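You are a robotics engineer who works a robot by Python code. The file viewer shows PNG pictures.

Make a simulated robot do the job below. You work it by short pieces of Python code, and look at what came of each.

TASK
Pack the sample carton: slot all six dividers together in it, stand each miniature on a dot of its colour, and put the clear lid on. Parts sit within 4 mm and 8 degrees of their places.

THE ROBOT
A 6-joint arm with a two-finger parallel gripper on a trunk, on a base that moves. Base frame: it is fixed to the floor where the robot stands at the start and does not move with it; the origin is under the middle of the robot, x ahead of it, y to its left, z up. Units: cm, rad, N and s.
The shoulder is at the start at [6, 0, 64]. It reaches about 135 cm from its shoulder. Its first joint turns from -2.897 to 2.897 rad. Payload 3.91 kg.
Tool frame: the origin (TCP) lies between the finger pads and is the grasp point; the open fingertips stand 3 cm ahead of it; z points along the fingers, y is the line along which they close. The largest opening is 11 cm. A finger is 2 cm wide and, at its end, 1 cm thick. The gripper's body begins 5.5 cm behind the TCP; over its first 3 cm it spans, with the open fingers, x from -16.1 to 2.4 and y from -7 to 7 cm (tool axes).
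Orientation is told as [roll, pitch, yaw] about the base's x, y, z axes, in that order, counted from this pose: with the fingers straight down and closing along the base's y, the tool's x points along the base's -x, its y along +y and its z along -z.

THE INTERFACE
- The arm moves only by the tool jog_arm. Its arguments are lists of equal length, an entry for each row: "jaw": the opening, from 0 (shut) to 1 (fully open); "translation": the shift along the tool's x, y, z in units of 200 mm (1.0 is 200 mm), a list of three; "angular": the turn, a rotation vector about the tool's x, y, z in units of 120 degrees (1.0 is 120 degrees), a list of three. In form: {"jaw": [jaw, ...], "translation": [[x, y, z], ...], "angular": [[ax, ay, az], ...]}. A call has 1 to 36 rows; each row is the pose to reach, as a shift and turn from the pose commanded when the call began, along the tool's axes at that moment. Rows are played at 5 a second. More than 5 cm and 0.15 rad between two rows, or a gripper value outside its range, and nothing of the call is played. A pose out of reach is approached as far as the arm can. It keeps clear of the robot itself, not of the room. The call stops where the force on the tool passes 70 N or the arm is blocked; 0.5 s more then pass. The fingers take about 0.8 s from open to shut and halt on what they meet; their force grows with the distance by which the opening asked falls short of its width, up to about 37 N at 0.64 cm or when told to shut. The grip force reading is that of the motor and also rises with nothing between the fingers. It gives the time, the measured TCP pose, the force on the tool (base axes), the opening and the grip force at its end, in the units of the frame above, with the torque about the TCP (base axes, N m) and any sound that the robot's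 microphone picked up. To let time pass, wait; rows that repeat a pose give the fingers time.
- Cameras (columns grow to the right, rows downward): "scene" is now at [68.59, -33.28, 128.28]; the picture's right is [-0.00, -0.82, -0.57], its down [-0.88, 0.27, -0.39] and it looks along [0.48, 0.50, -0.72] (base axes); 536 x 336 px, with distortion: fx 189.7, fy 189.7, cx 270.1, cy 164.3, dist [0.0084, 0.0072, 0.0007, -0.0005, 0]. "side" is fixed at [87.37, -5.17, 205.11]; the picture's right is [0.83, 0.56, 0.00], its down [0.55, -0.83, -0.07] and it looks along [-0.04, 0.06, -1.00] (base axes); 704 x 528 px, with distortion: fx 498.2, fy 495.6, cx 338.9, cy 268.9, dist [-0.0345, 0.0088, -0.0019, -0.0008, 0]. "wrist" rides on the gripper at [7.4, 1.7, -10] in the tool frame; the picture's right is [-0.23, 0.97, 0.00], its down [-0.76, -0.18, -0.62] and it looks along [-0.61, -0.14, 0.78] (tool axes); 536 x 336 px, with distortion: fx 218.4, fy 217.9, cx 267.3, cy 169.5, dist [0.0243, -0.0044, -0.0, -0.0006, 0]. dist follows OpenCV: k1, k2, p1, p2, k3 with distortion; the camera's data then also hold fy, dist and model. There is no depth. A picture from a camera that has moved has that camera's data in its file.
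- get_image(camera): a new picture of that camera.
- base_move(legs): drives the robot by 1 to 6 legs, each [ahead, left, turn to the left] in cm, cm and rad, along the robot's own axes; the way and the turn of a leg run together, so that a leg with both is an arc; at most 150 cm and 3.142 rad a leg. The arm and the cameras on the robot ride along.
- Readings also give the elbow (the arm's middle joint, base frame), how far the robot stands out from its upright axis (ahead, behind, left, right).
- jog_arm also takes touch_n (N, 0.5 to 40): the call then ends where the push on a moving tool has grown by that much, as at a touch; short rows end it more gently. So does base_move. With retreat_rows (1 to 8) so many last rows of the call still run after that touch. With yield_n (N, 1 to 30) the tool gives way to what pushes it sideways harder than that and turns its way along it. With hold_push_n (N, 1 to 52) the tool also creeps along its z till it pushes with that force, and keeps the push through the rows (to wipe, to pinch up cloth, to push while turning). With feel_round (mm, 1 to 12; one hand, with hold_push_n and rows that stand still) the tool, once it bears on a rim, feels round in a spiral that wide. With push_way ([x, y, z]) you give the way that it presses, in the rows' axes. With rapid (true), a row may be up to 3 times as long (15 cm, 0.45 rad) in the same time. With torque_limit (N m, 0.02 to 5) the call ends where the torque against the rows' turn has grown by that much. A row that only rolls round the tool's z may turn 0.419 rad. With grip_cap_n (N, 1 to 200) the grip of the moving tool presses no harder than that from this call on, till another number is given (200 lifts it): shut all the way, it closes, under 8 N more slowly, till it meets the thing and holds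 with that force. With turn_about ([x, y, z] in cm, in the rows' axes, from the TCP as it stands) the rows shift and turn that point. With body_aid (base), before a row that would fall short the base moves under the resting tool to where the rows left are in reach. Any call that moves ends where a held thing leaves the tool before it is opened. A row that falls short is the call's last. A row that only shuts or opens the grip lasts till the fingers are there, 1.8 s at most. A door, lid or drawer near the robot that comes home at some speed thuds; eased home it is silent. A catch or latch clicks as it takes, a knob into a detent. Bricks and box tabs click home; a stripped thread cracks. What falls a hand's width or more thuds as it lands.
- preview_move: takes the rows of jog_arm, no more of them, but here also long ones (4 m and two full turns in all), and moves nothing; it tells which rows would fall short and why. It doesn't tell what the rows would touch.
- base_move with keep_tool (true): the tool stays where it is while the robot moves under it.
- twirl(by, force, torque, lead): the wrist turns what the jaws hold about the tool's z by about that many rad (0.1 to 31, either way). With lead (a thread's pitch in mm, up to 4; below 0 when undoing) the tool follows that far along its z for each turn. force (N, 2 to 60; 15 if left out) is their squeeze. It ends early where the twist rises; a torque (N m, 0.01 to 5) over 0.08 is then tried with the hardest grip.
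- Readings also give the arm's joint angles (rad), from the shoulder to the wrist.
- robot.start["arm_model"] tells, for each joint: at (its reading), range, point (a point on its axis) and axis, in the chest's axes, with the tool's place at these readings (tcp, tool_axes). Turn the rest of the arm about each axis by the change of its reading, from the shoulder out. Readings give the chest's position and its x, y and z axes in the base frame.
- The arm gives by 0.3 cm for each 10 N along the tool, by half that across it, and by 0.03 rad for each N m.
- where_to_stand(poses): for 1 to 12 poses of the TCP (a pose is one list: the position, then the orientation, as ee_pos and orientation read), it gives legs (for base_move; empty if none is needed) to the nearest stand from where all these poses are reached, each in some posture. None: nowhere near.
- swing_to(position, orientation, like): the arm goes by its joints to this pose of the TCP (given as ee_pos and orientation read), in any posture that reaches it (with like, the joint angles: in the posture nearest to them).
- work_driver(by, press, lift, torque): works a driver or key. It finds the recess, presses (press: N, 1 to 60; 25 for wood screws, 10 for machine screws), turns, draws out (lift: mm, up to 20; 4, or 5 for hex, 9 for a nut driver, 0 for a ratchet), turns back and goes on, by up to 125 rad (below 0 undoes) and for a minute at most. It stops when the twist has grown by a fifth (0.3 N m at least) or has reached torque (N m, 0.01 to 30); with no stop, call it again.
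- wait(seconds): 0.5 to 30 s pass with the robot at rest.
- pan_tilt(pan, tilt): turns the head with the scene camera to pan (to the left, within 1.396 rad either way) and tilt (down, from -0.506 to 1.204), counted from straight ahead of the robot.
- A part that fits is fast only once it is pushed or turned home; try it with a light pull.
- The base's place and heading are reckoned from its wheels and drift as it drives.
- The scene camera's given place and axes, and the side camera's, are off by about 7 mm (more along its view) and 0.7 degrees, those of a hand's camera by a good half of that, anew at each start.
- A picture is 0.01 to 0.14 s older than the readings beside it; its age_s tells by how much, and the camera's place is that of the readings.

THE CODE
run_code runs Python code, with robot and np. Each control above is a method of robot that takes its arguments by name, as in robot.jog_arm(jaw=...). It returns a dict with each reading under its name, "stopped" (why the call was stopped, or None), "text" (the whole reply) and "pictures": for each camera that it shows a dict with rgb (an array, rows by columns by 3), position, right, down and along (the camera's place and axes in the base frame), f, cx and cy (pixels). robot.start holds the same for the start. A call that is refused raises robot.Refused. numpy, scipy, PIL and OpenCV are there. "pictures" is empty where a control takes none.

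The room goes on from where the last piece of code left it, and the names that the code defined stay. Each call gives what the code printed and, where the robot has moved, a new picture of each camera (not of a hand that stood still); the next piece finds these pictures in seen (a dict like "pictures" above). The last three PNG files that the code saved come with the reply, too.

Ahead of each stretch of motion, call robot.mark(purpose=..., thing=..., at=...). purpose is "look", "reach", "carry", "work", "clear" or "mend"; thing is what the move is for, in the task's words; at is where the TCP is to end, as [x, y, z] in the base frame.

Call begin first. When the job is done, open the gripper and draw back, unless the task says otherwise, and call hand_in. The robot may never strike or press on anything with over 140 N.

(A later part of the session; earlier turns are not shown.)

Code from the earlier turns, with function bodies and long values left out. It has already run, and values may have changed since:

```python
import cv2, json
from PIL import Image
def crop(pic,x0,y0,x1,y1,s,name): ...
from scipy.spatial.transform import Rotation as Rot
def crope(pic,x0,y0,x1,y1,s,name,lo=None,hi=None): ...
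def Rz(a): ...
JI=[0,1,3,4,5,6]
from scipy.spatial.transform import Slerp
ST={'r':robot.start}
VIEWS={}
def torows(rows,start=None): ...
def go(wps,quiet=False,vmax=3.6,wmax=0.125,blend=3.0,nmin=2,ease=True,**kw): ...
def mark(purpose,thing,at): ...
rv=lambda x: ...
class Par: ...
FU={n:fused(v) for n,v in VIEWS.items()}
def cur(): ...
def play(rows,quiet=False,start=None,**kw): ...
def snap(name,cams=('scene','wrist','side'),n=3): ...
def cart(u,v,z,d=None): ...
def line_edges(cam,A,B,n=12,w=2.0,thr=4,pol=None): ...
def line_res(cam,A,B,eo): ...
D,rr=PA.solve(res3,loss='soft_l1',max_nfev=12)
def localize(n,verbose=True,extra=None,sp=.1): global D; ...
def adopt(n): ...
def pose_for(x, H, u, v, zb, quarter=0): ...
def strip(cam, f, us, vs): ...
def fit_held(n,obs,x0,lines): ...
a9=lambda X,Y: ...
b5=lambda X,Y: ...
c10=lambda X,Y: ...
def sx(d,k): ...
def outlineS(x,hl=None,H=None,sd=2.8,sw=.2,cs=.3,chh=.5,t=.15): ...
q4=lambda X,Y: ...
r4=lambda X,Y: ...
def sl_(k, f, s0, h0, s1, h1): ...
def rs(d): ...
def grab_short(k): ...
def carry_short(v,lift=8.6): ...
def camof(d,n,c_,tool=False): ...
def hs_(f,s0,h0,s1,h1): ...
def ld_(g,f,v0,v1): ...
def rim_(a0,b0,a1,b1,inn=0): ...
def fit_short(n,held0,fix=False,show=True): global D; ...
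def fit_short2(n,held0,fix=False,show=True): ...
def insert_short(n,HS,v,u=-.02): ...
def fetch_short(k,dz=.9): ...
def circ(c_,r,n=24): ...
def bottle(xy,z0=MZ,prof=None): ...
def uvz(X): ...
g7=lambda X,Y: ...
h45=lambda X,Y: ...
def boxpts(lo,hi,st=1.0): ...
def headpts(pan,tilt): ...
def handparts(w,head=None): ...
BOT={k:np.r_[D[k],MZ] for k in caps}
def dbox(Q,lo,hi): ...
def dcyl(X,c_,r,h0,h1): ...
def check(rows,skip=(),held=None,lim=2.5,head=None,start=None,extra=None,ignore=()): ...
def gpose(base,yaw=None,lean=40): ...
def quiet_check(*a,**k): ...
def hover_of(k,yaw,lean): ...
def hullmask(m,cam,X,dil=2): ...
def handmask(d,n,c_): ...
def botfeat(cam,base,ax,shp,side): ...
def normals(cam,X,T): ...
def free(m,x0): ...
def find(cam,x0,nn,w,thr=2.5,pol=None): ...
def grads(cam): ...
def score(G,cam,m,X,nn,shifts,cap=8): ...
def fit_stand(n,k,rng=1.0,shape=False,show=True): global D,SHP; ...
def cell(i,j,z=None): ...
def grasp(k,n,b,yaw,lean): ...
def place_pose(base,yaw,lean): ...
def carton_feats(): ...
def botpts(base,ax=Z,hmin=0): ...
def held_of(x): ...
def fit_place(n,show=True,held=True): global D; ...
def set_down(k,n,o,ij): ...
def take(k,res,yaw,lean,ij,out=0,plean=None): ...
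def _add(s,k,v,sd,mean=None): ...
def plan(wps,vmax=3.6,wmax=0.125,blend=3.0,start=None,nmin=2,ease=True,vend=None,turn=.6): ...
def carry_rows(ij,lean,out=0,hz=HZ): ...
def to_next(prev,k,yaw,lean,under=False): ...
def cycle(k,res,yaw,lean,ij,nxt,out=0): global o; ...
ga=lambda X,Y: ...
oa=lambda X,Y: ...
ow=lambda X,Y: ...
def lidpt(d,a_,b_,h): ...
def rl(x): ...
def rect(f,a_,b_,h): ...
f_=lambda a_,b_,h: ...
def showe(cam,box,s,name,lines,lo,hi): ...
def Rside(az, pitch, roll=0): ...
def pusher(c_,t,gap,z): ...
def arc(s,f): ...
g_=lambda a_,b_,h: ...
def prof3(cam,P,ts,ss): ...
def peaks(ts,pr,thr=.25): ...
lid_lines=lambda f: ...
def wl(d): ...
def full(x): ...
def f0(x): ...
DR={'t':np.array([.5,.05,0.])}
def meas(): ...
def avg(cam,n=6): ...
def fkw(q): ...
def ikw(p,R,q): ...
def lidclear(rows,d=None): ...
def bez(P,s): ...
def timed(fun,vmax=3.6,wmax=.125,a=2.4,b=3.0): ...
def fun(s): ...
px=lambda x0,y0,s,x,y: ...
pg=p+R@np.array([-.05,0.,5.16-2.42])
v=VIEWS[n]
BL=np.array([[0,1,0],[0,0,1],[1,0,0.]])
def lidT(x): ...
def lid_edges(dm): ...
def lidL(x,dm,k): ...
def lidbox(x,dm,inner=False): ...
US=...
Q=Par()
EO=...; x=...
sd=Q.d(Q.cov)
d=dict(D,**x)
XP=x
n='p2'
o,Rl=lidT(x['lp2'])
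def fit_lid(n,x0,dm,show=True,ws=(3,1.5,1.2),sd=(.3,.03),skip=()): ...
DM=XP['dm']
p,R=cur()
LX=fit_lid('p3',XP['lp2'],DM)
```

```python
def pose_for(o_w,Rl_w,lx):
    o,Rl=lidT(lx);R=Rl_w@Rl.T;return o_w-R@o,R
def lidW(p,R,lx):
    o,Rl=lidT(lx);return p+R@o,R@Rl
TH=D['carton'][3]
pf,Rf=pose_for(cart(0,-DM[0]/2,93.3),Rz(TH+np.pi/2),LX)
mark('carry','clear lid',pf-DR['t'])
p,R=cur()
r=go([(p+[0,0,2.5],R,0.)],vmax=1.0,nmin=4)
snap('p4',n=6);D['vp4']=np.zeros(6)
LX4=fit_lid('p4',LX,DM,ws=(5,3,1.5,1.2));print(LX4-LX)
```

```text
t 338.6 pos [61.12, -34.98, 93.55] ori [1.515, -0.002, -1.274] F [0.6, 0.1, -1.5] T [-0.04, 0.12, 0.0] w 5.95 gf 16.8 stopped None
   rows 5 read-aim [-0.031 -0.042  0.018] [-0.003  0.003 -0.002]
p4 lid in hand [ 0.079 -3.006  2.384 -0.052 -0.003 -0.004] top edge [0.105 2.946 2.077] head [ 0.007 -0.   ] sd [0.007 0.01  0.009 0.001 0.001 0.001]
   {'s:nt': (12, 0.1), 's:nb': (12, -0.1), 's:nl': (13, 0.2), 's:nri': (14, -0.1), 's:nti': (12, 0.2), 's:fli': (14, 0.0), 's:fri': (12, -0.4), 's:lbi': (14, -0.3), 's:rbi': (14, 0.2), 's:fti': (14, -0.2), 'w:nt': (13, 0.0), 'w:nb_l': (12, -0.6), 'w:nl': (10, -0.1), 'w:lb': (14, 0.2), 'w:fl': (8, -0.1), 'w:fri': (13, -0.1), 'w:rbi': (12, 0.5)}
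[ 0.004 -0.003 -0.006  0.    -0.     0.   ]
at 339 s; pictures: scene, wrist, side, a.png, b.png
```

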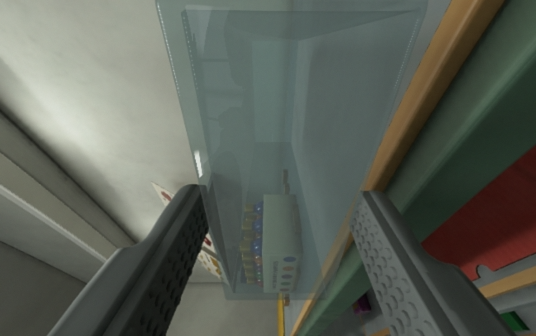

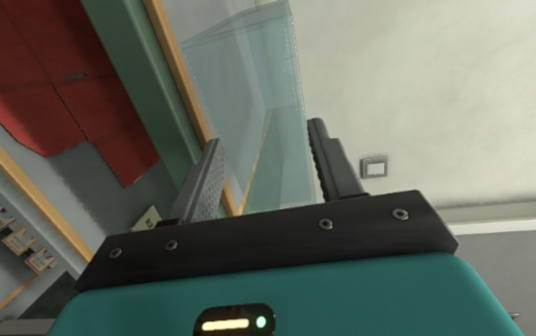

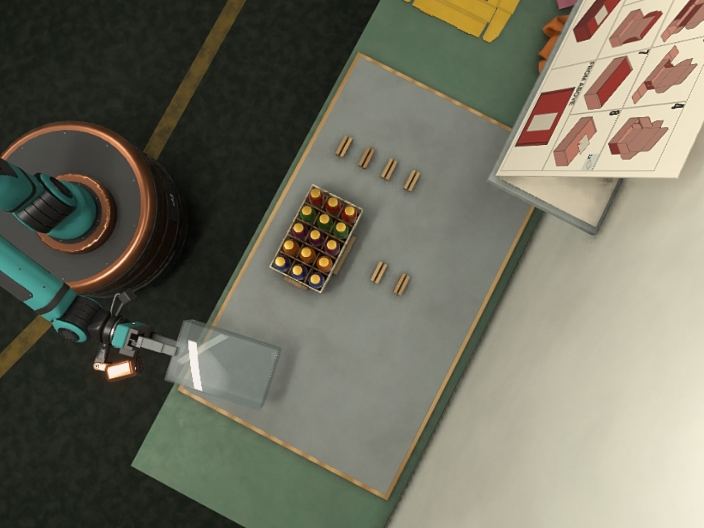

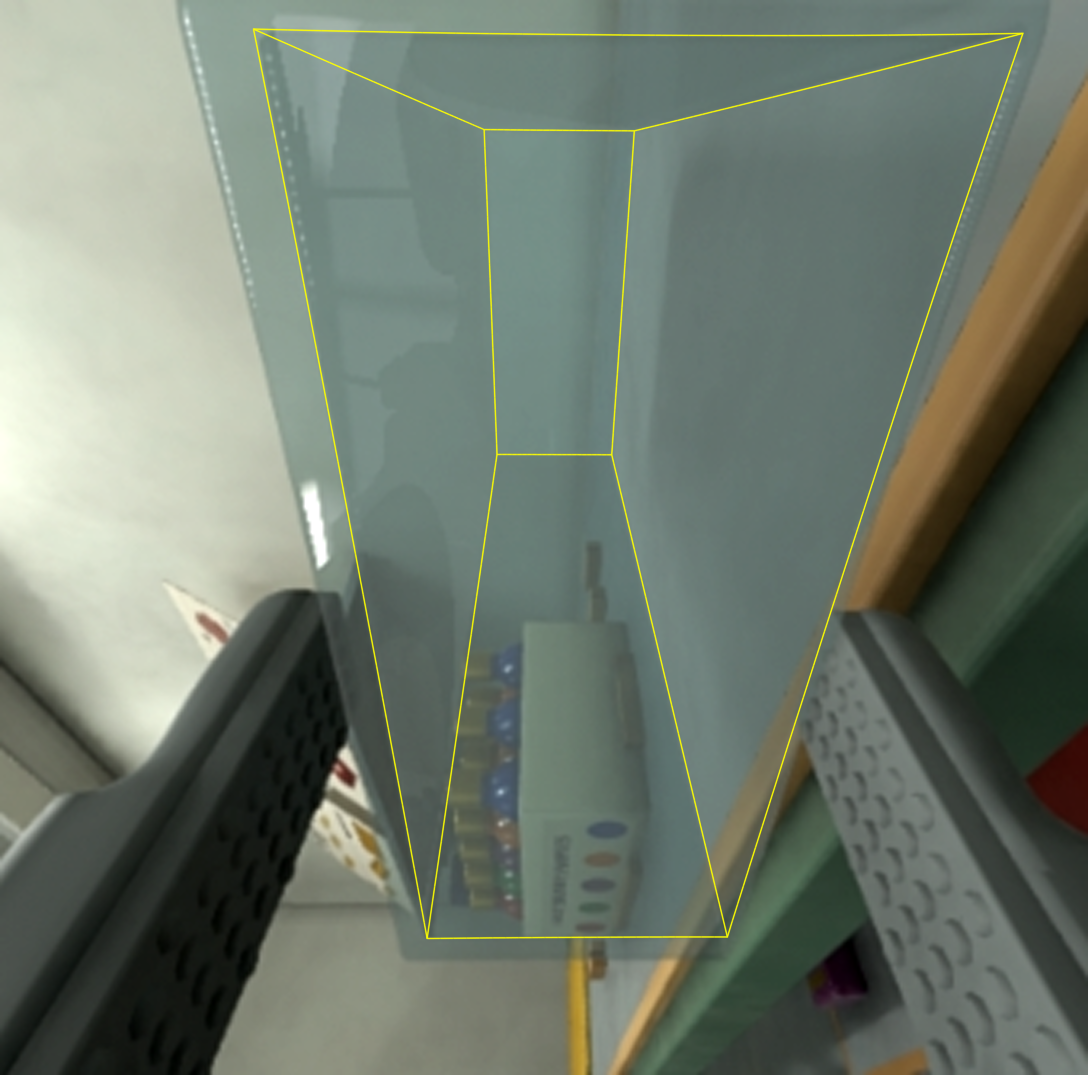

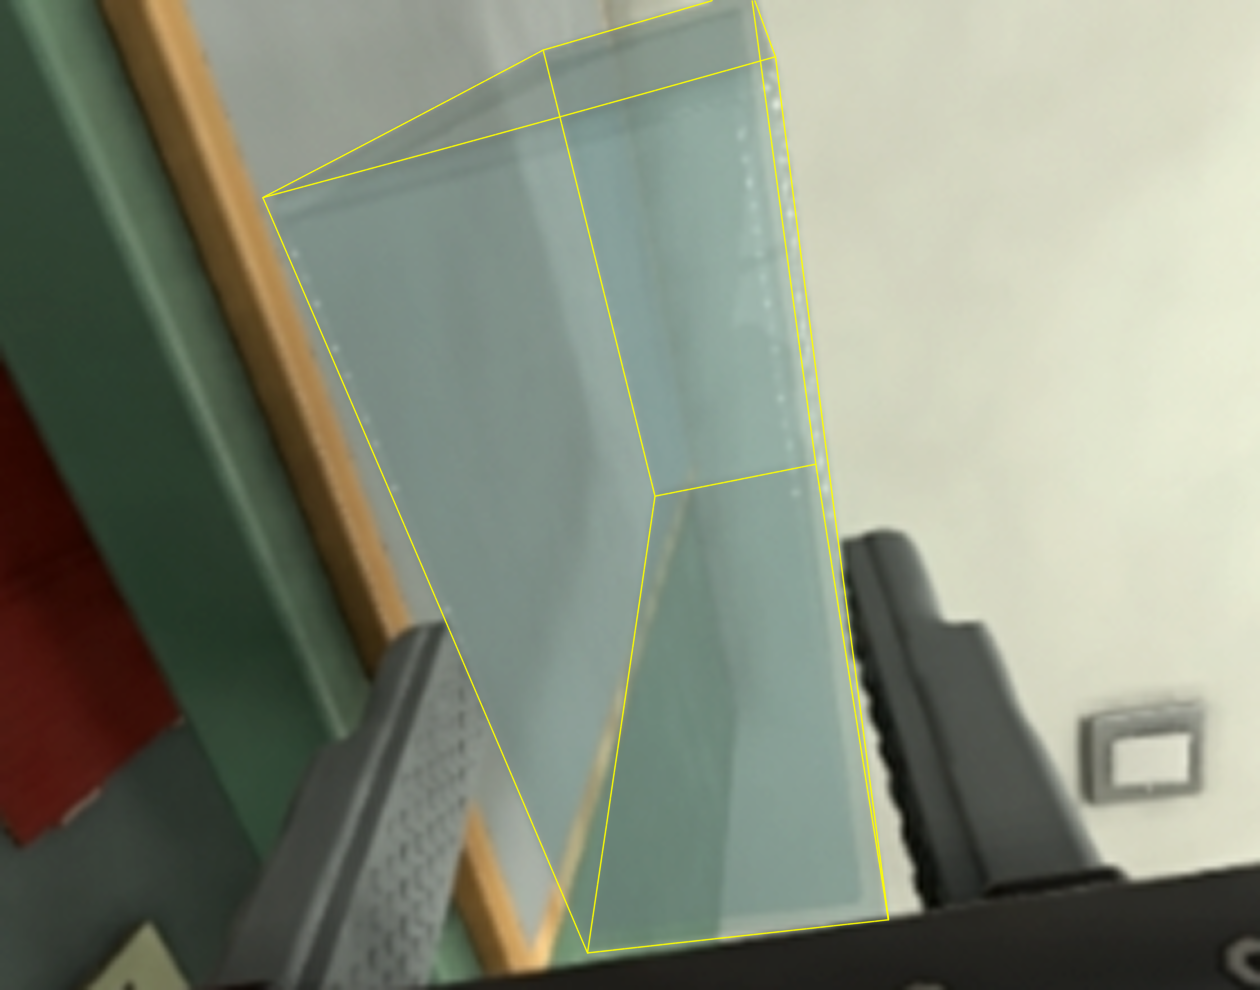

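```python
LX=(LX+LX4)/2
p0,R0_=cur();o0,Rl0=lidW(p0,R0_,LX);c0=o0+Rl0@[DM[0]/2,0,0];print(uvz(c0),Rot.from_matrix(Rl0).as_rotvec())
Rl1=Rz(TH+np.pi/2);c1=cart(0,0,99.9)
sl=Slerp([0,1],Rot.from_matrix([Rl0,Rl1]))
def fun(s):
    c=bez([c0,c0+[0,0,13],cart(-2,-20,102.5),cart(0,-6,102.5),c1],s)
    sr=np.clip((s-.05)/.92,0,1);sr=.5*sr+.5*sr*sr*(3-2*sr)
    Rl=sl(sr).as_matrix();p,R=pose_for(c-Rl@[DM[0]/2,0,0],Rl,LX);return p,R,0.
rows=timed(fun,vmax=2.6,wmax=.085,a=3,b=4);print(len(rows))
o,Rl=lidT(LX);G=boxpts([0,-DM[1],0],[DM[0],DM[1],.01],.6)@Rl.T+o
hold=[(p,R,.541) for p,R,j in rows]
check(hold,lim=5,extra={'lid':G})
for p,R,j in rows[::3]+rows[-1:]: print(uvz(p),R[:,2])
low=[(rows[-1][0]-[0,0,k],rows[-1][1],.541) for k in (2,4,6.7)]
OB0=dict(BOT);check(hold[-3:]+low,lim=5,skip=list(BOT),start=hold[-4][:2])
qq=np.array(ST['r']['joint angles'])[JI]
for p,R,j in rows+low: qq,e=ikw(p,R,qq)
print(qq,uvz(fkw(qq)[2]))
print(robot.preview_move(**torows(rows+low))['text'])
```

```text
[ -5.223 -34.33   90.4  ] [-0.005 -0.     0.296]
22
  near: {'fingers/table': (1.8, 0), 'head/table': (4.8, 0), 'lid/table': (2.6, 0), 'lid/B2in': (1.0, 21), 'lid/B3in': (1.0, 21), 'lid/B1in': (1.0, 21), 'lid/O3in': (1.0, 21), 'lid/O2in': (1.0, 21), 'lid/O1in': (1.0, 21), 'lid/P2in': (1.0, 21), 'lid/P3in': (1.0, 21), 'lid/P1in': (1.0, 21), 'lid/G1in': (1.0, 21), 'lid/G2in': (1.0, 21), 'lid/G3in': (1.0, 21), 'lid/R3in': (1.0, 21), 'lid/R1in': (1.0, 21), 'lid/R2in': (1.0, 21), 'fingers/B2in': (1.1, 21), 'fingers/B1in': (2.8, 21), 'fingers/carton': (3.8, 21), 'fingers/B3in': (2.7, 21), 'lid/carton': (4.9, 21)} | q5 min 0.74 max joint step 0.13
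[-18.101 -36.655  94.203] [ 0.954  0.294 -0.052]
[-17.231 -36.031 100.269] [ 0.91   0.411 -0.053]
[-14.843 -33.756 103.56 ] [ 0.782  0.621 -0.053]
[-11.771 -30.568 104.796] [ 0.607  0.793 -0.053]
[ -8.204 -26.542 105.128] [ 0.395  0.917 -0.053]
[ -4.343 -21.548 104.847] [ 0.159  0.986 -0.052]
[ -0.714 -15.623 103.848] [-0.071  0.996 -0.052]
[  0.098 -13.094 103.023] [-0.125  0.991 -0.052]
[  0.098 -13.094 103.023] [-0.125  0.991 -0.052]
  near: {'fingers/carton': (-0.2, 5), 'body/table': (1.5, 5), 'head/carton': (4.9, 5), 'fingers/table': (3.6, 5), 'wrist/table': (2.7, 5), 'head/table': (4.9, 5), 'flange/table': (4.8, 5), 'forearm/table': (3.5, 5)} | q5 min 1.66 max joint step 0.04
[ 0.006  0.401  1.614  1.471  1.658 -0.448] [[-78.135 -24.204  49.031]
 [-78.128 -24.209  64.031]
 [-50.864 -27.466 116.764]
 [-33.195 -29.578 113.407]
 [  0.152 -33.569  97.381]
 [  0.13  -26.578  97.022]]
every row is in reach
at 339 s; pictures: scene, wrist, side
```

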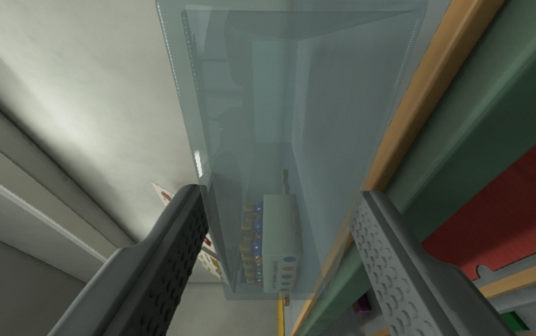

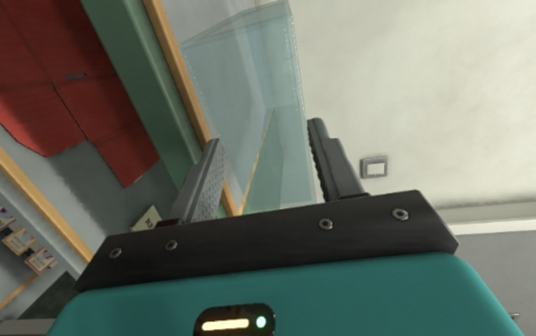

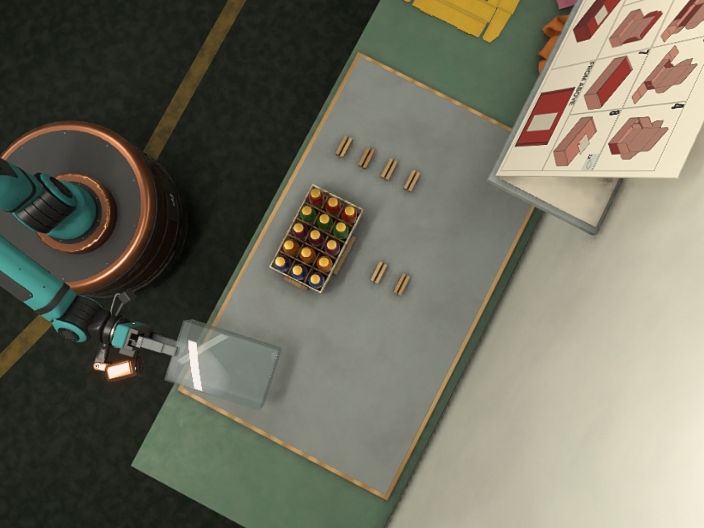

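```python
r=play(rows)
snap('p5',n=8);n='p5';D['vp5']=np.zeros(6)
LX5=fit_lid('p5',LX,DM,show=False,ws=(2,1.2));print(LX5-LX)
cl=rect(lambda a,b,h:cart(a,b,h),6.35,10.41,95.01)+[(cart(a*6.35,b*10.41,88.1),cart(a*6.35,b*10.41,95.01)) for a in(1,-1) for b in(1,-1)]
showe(camof(D,n,'scene'),(140,0,480,336),3.2,'a.png',cl,10,200)
showe(camof(D,n,'wrist'),(80,0,400,220),4.2,'b.png',cl,10,210)
crop(VIEWS[n]['side'],240,160,400,320,7,'c.png')
```

```text
t 343.4 pos [76.42, -9.44, 102.9] ori [1.52, 0.001, 0.128] F [0.0, 0.2, -0.6] T [-0.14, -0.03, -0.01] w 5.95 gf 17.8 stopped None
   rows 22 read-aim [ 0.098 -0.132 -0.123] [ 0.001 -0.003  0.002]
p5 lid in hand [ 0.069 -3.024  2.48  -0.05  -0.004 -0.003] top edge [0.085 2.928 2.185] head [ 0.008 -0.002] sd [0.01  0.012 0.012 0.002 0.001 0.001]
   {'s:nt': (11, -0.0), 's:nb': (10, 0.1), 's:nl': (14, 0.4), 's:nri': (5, 0.3), 's:nti': (11, 0.1), 's:fli': (14, 0.1), 's:fri': (11, -0.3), 's:lbi': (11, -0.4), 's:rbi': (13, -0.4), 's:fti': (14, -0.6), 'w:nt': (13, 0.5), 'w:nb_l': (13, -0.9), 'w:nl': (9, -0.2), 'w:lb': (14, 0.1), 'w:fl': (9, -0.4), 'w:fri': (13, 0.2), 'w:rbi': (12, 0.6)}
[-0.009 -0.02   0.094  0.002 -0.001  0.002]
at 343 s; pictures: scene, wrist, side, a.png, b.png, c.png
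```

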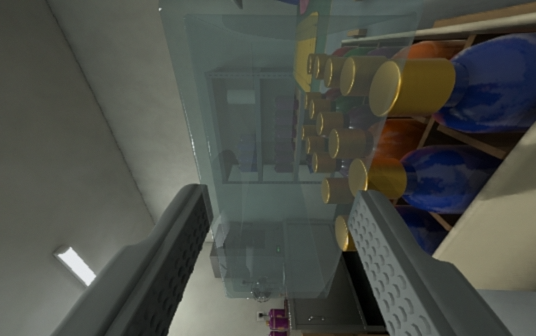

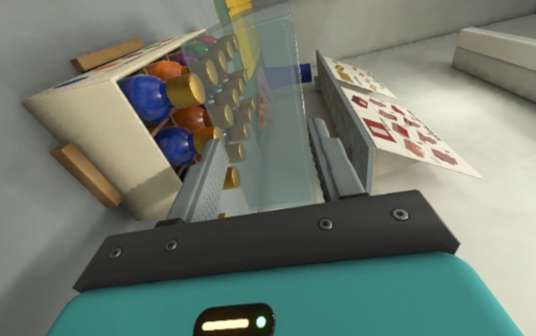

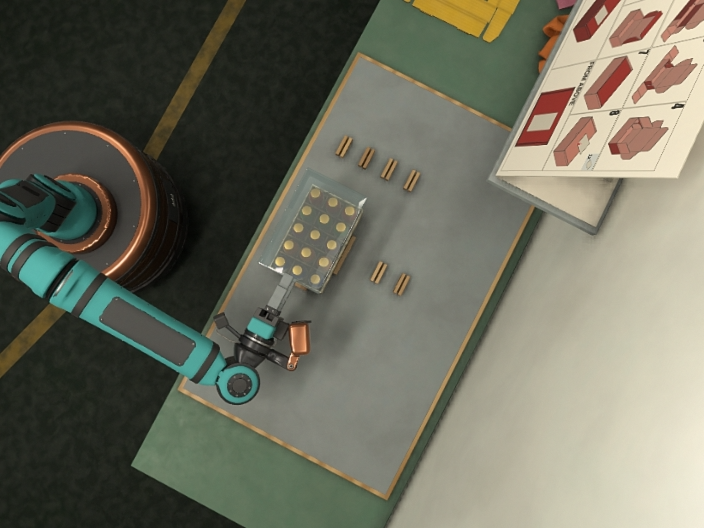

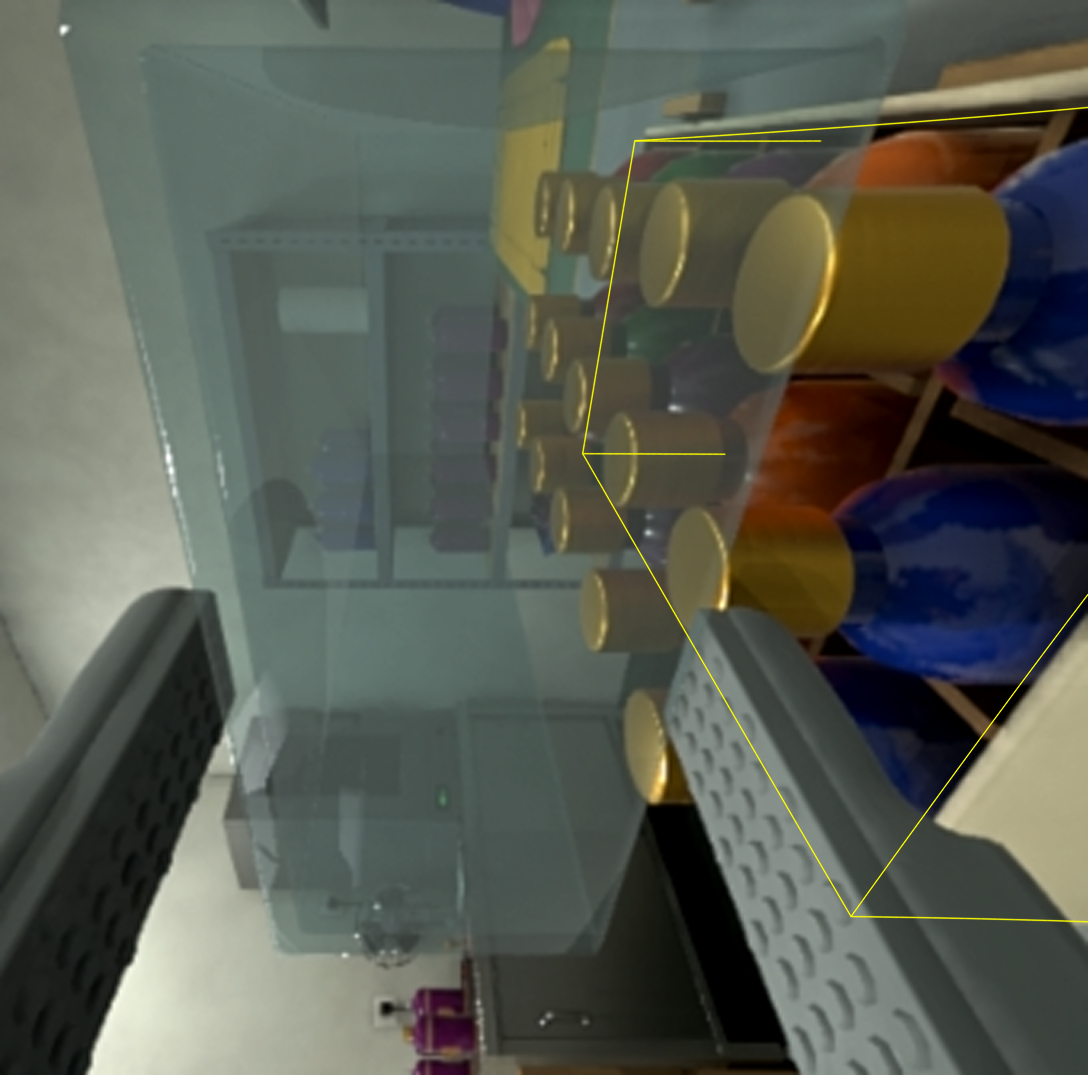

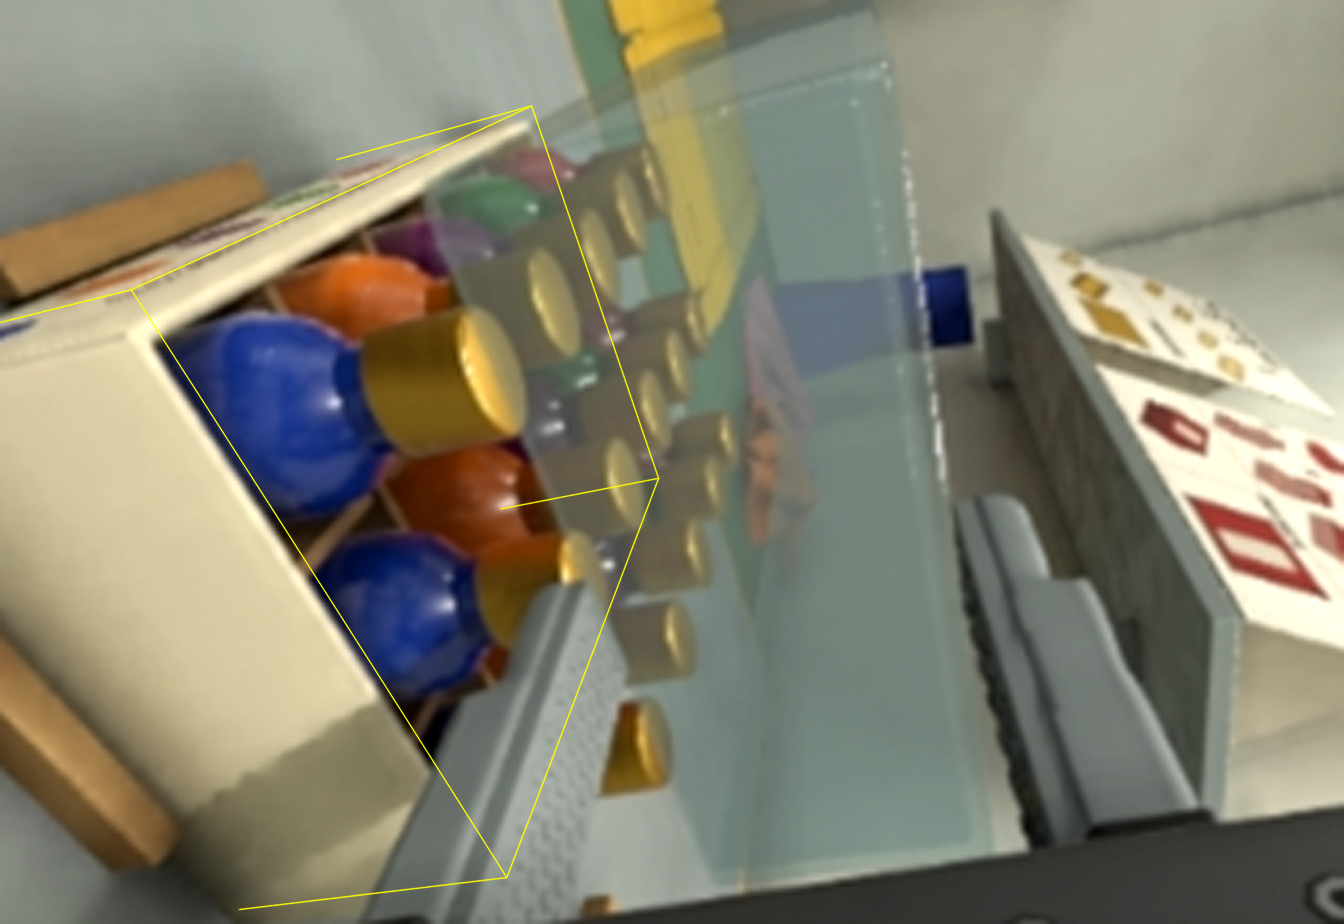

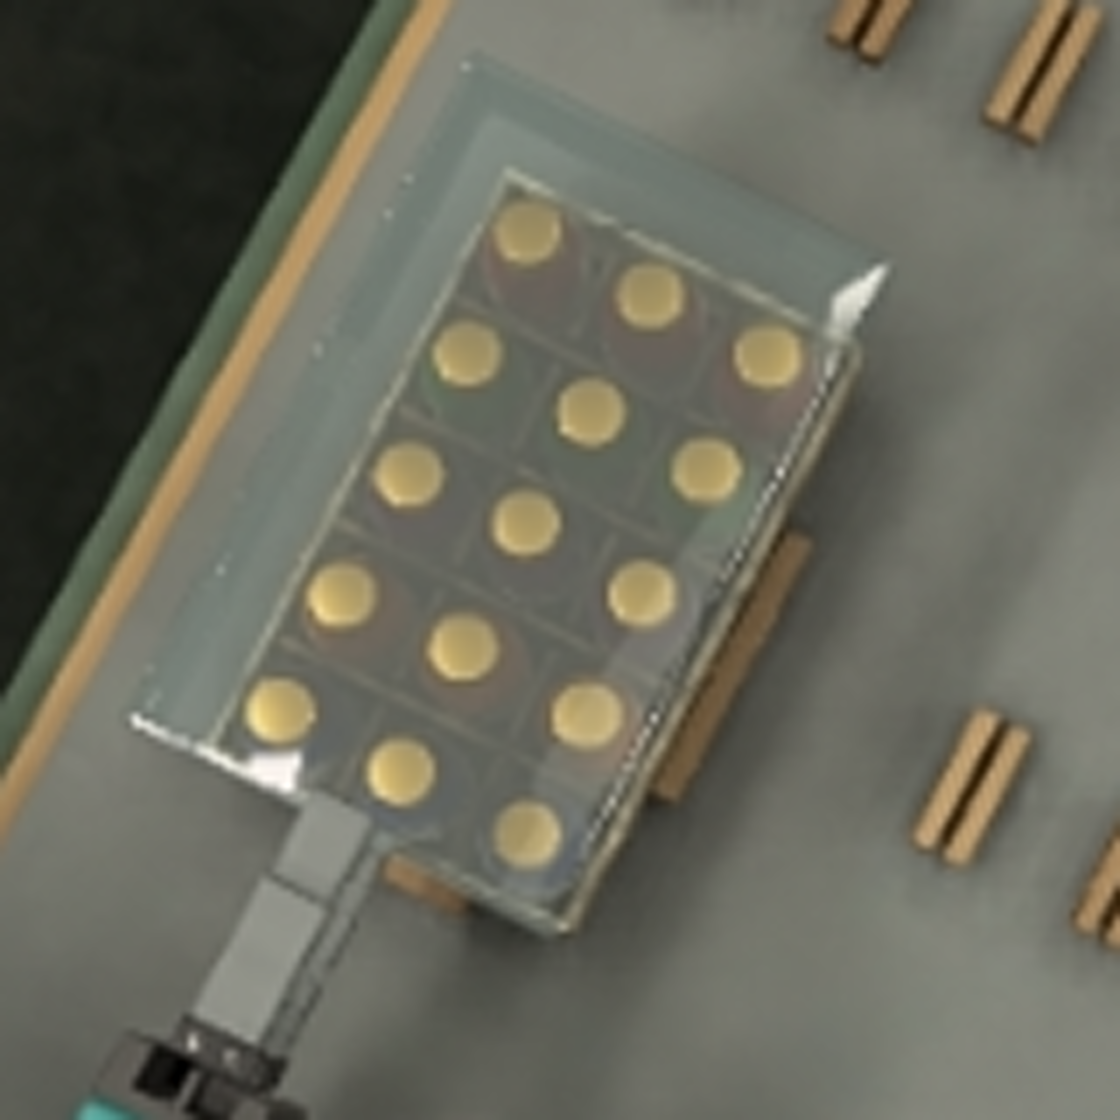

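```python
LX5=fit_lid('p5',LX5,DM,show=True,ws=(4,3,2,1.2));print(LX5-LX)
a_=VIEWS['p4']['scene']['rgb'];b_=VIEWS['p5']['scene']['rgb']
def cr(im,x0,y0,x1,y1,s,g=1.3): return cv2.resize(np.clip(im[y0:y1,x0:x1]*g,0,255).astype(np.uint8),None,fx=s,fy=s,interpolation=cv2.INTER_CUBIC)
Image.fromarray(np.vstack([np.hstack([cr(i,175,170,235,250,7),cr(i,335,170,395,250,7),cr(i,150,0,210,80,7)]) for i in(a_,b_)])).save('c.png')
```

```text
p5 lid in hand [ 0.088 -3.023  2.522 -0.049 -0.006 -0.006] top edge [0.123 2.929 2.227] head [ 0.008 -0.003] sd [0.008 0.012 0.01  0.002 0.001 0.001]
   {'s:nt': (12, -0.2), 's:nb': (11, 0.1), 's:nl': (12, 0.2), 's:nri': (13, -0.1), 's:nti': (10, 0.1), 's:fli': (14, 0.2), 's:fri': (9, -0.1), 's:lbi': (11, -0.6), 's:rbi': (12, 0.0), 's:fti': (14, -0.6), 'w:nt': (13, 0.5), 'w:nb_l': (12, -0.9), 'w:nl': (13, 0.3), 'w:lb': (13, 0.1), 'w:fl': (9, -0.6), 'w:fri': (12, 0.1), 'w:rbi': (11, 0.4)}
[ 0.01  -0.019  0.135  0.002 -0.003 -0.001]
at 343 s; pictures: a.png, b.png, c.png
```

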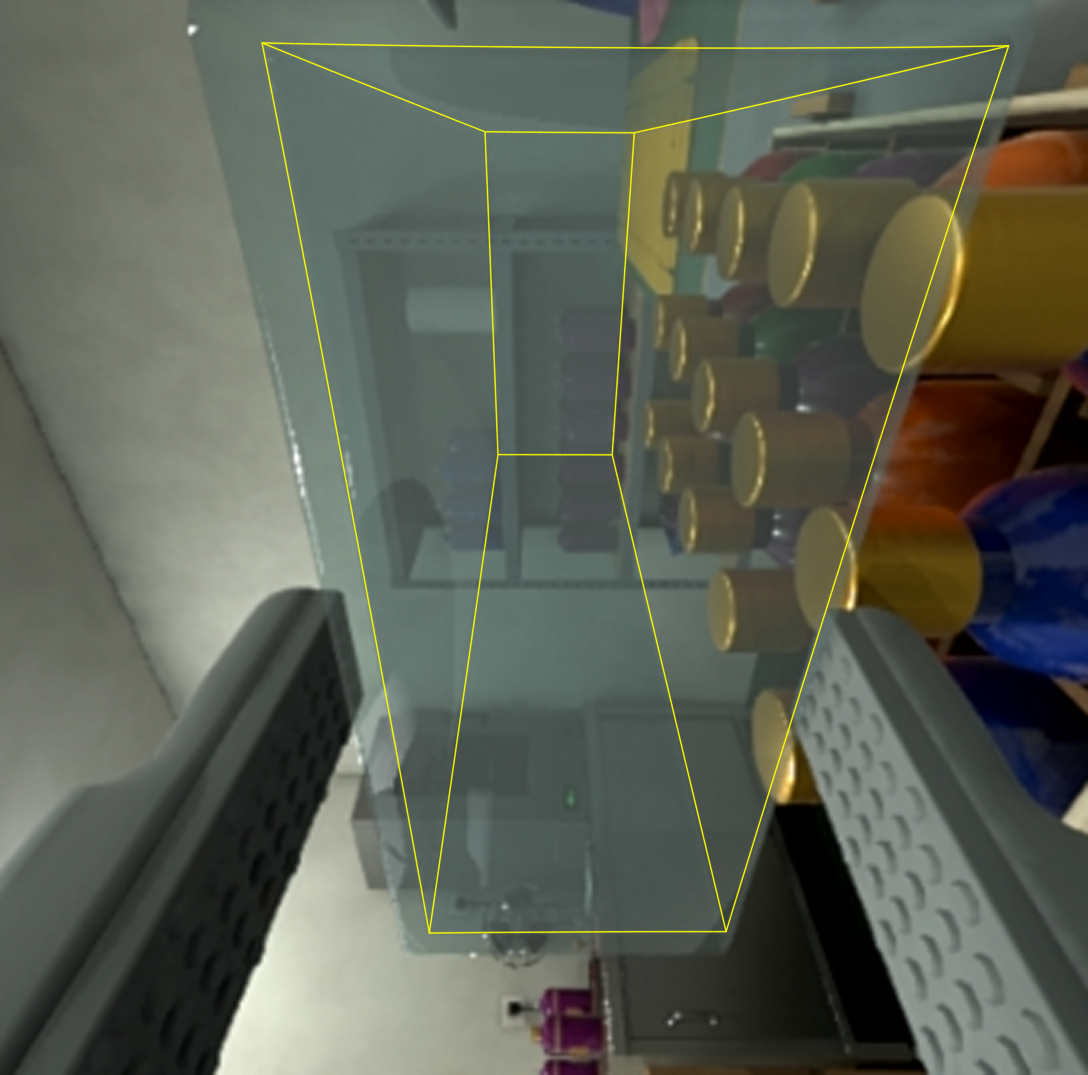

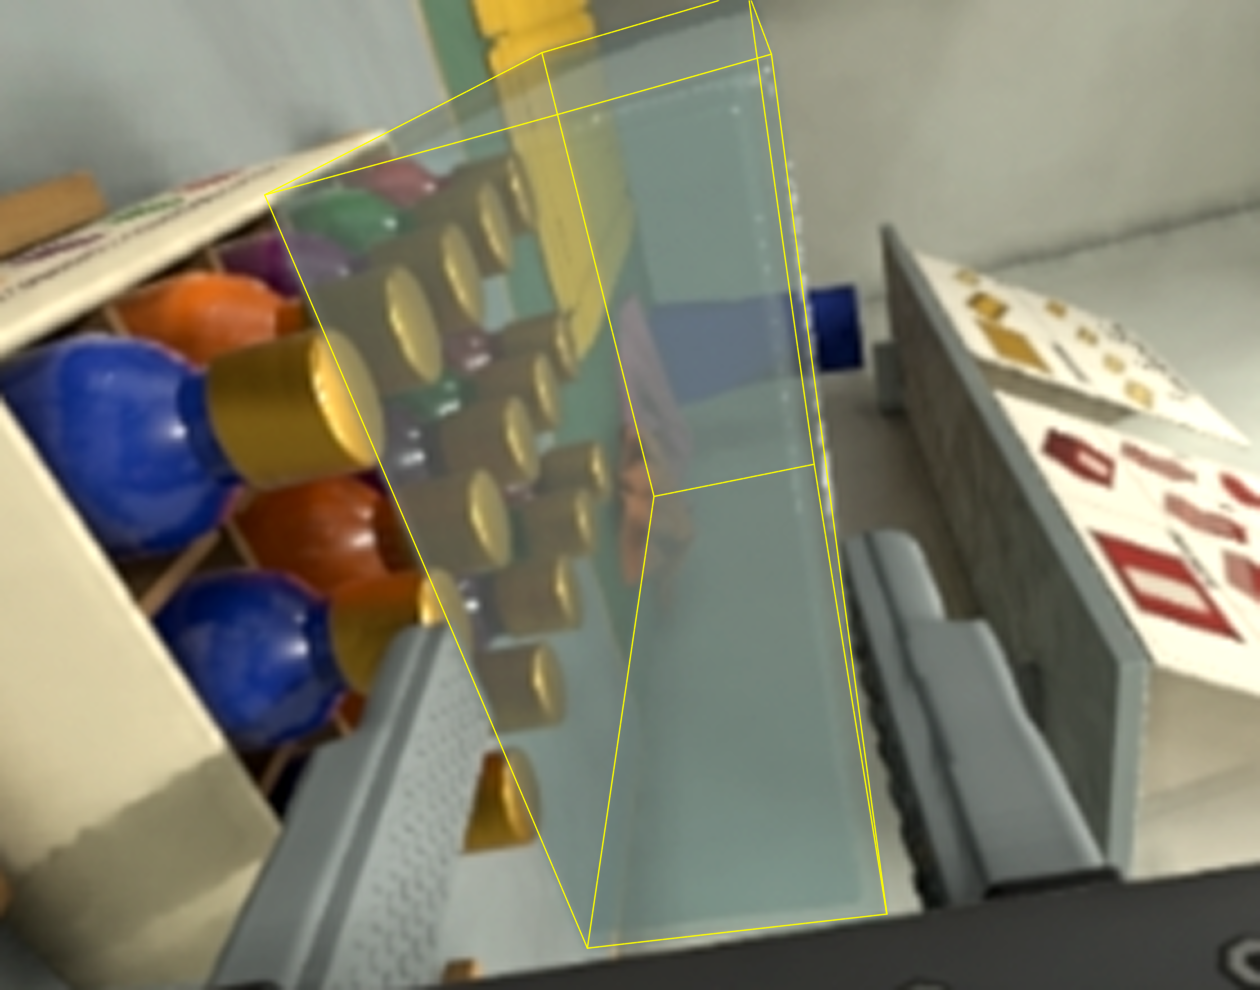

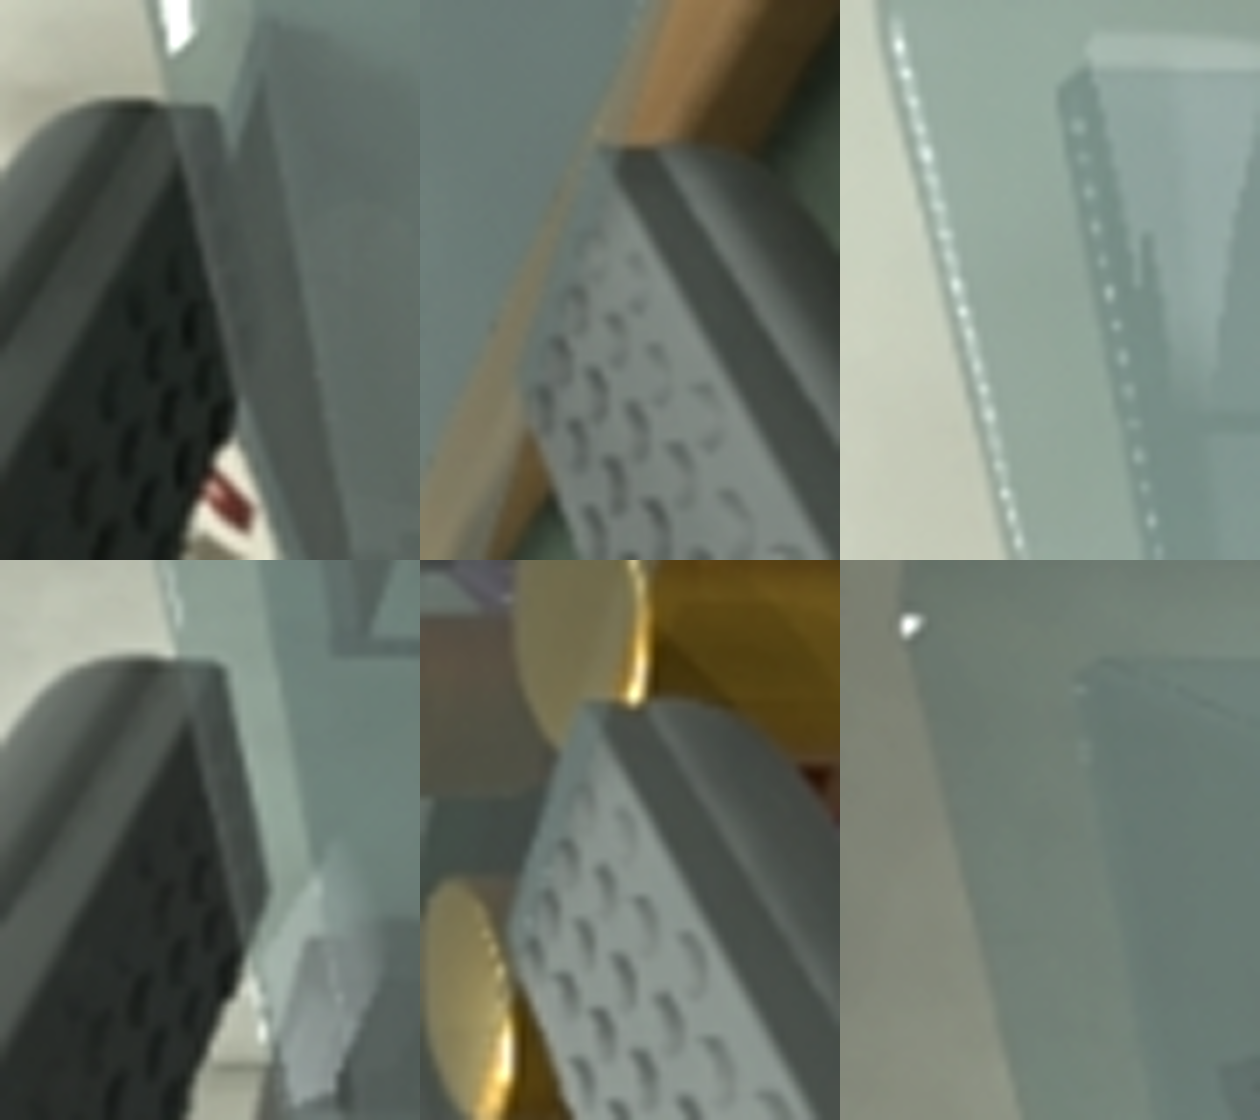

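```python
n='p5';print(D['rim'],D['dim'],D['rd'],D['carton'],D['capz'])
v=VIEWS[n]
crope(v['scene'],320,0,536,130,6,'a.png',0,200)
crope(v['scene'],400,100,536,336,4.5,'b.png',0,200)
crope(v['wrist'],10,10,230,225,5,'c.png',20,230)
```

```text
[ 6.347 10.411 95.013  0.25 ] [10.055  6.234  2.644  0.174] [1.2] [75.118  3.726 89.235  0.123] [97.644]
at 343 s; pictures: a.png, b.png, c.png
```

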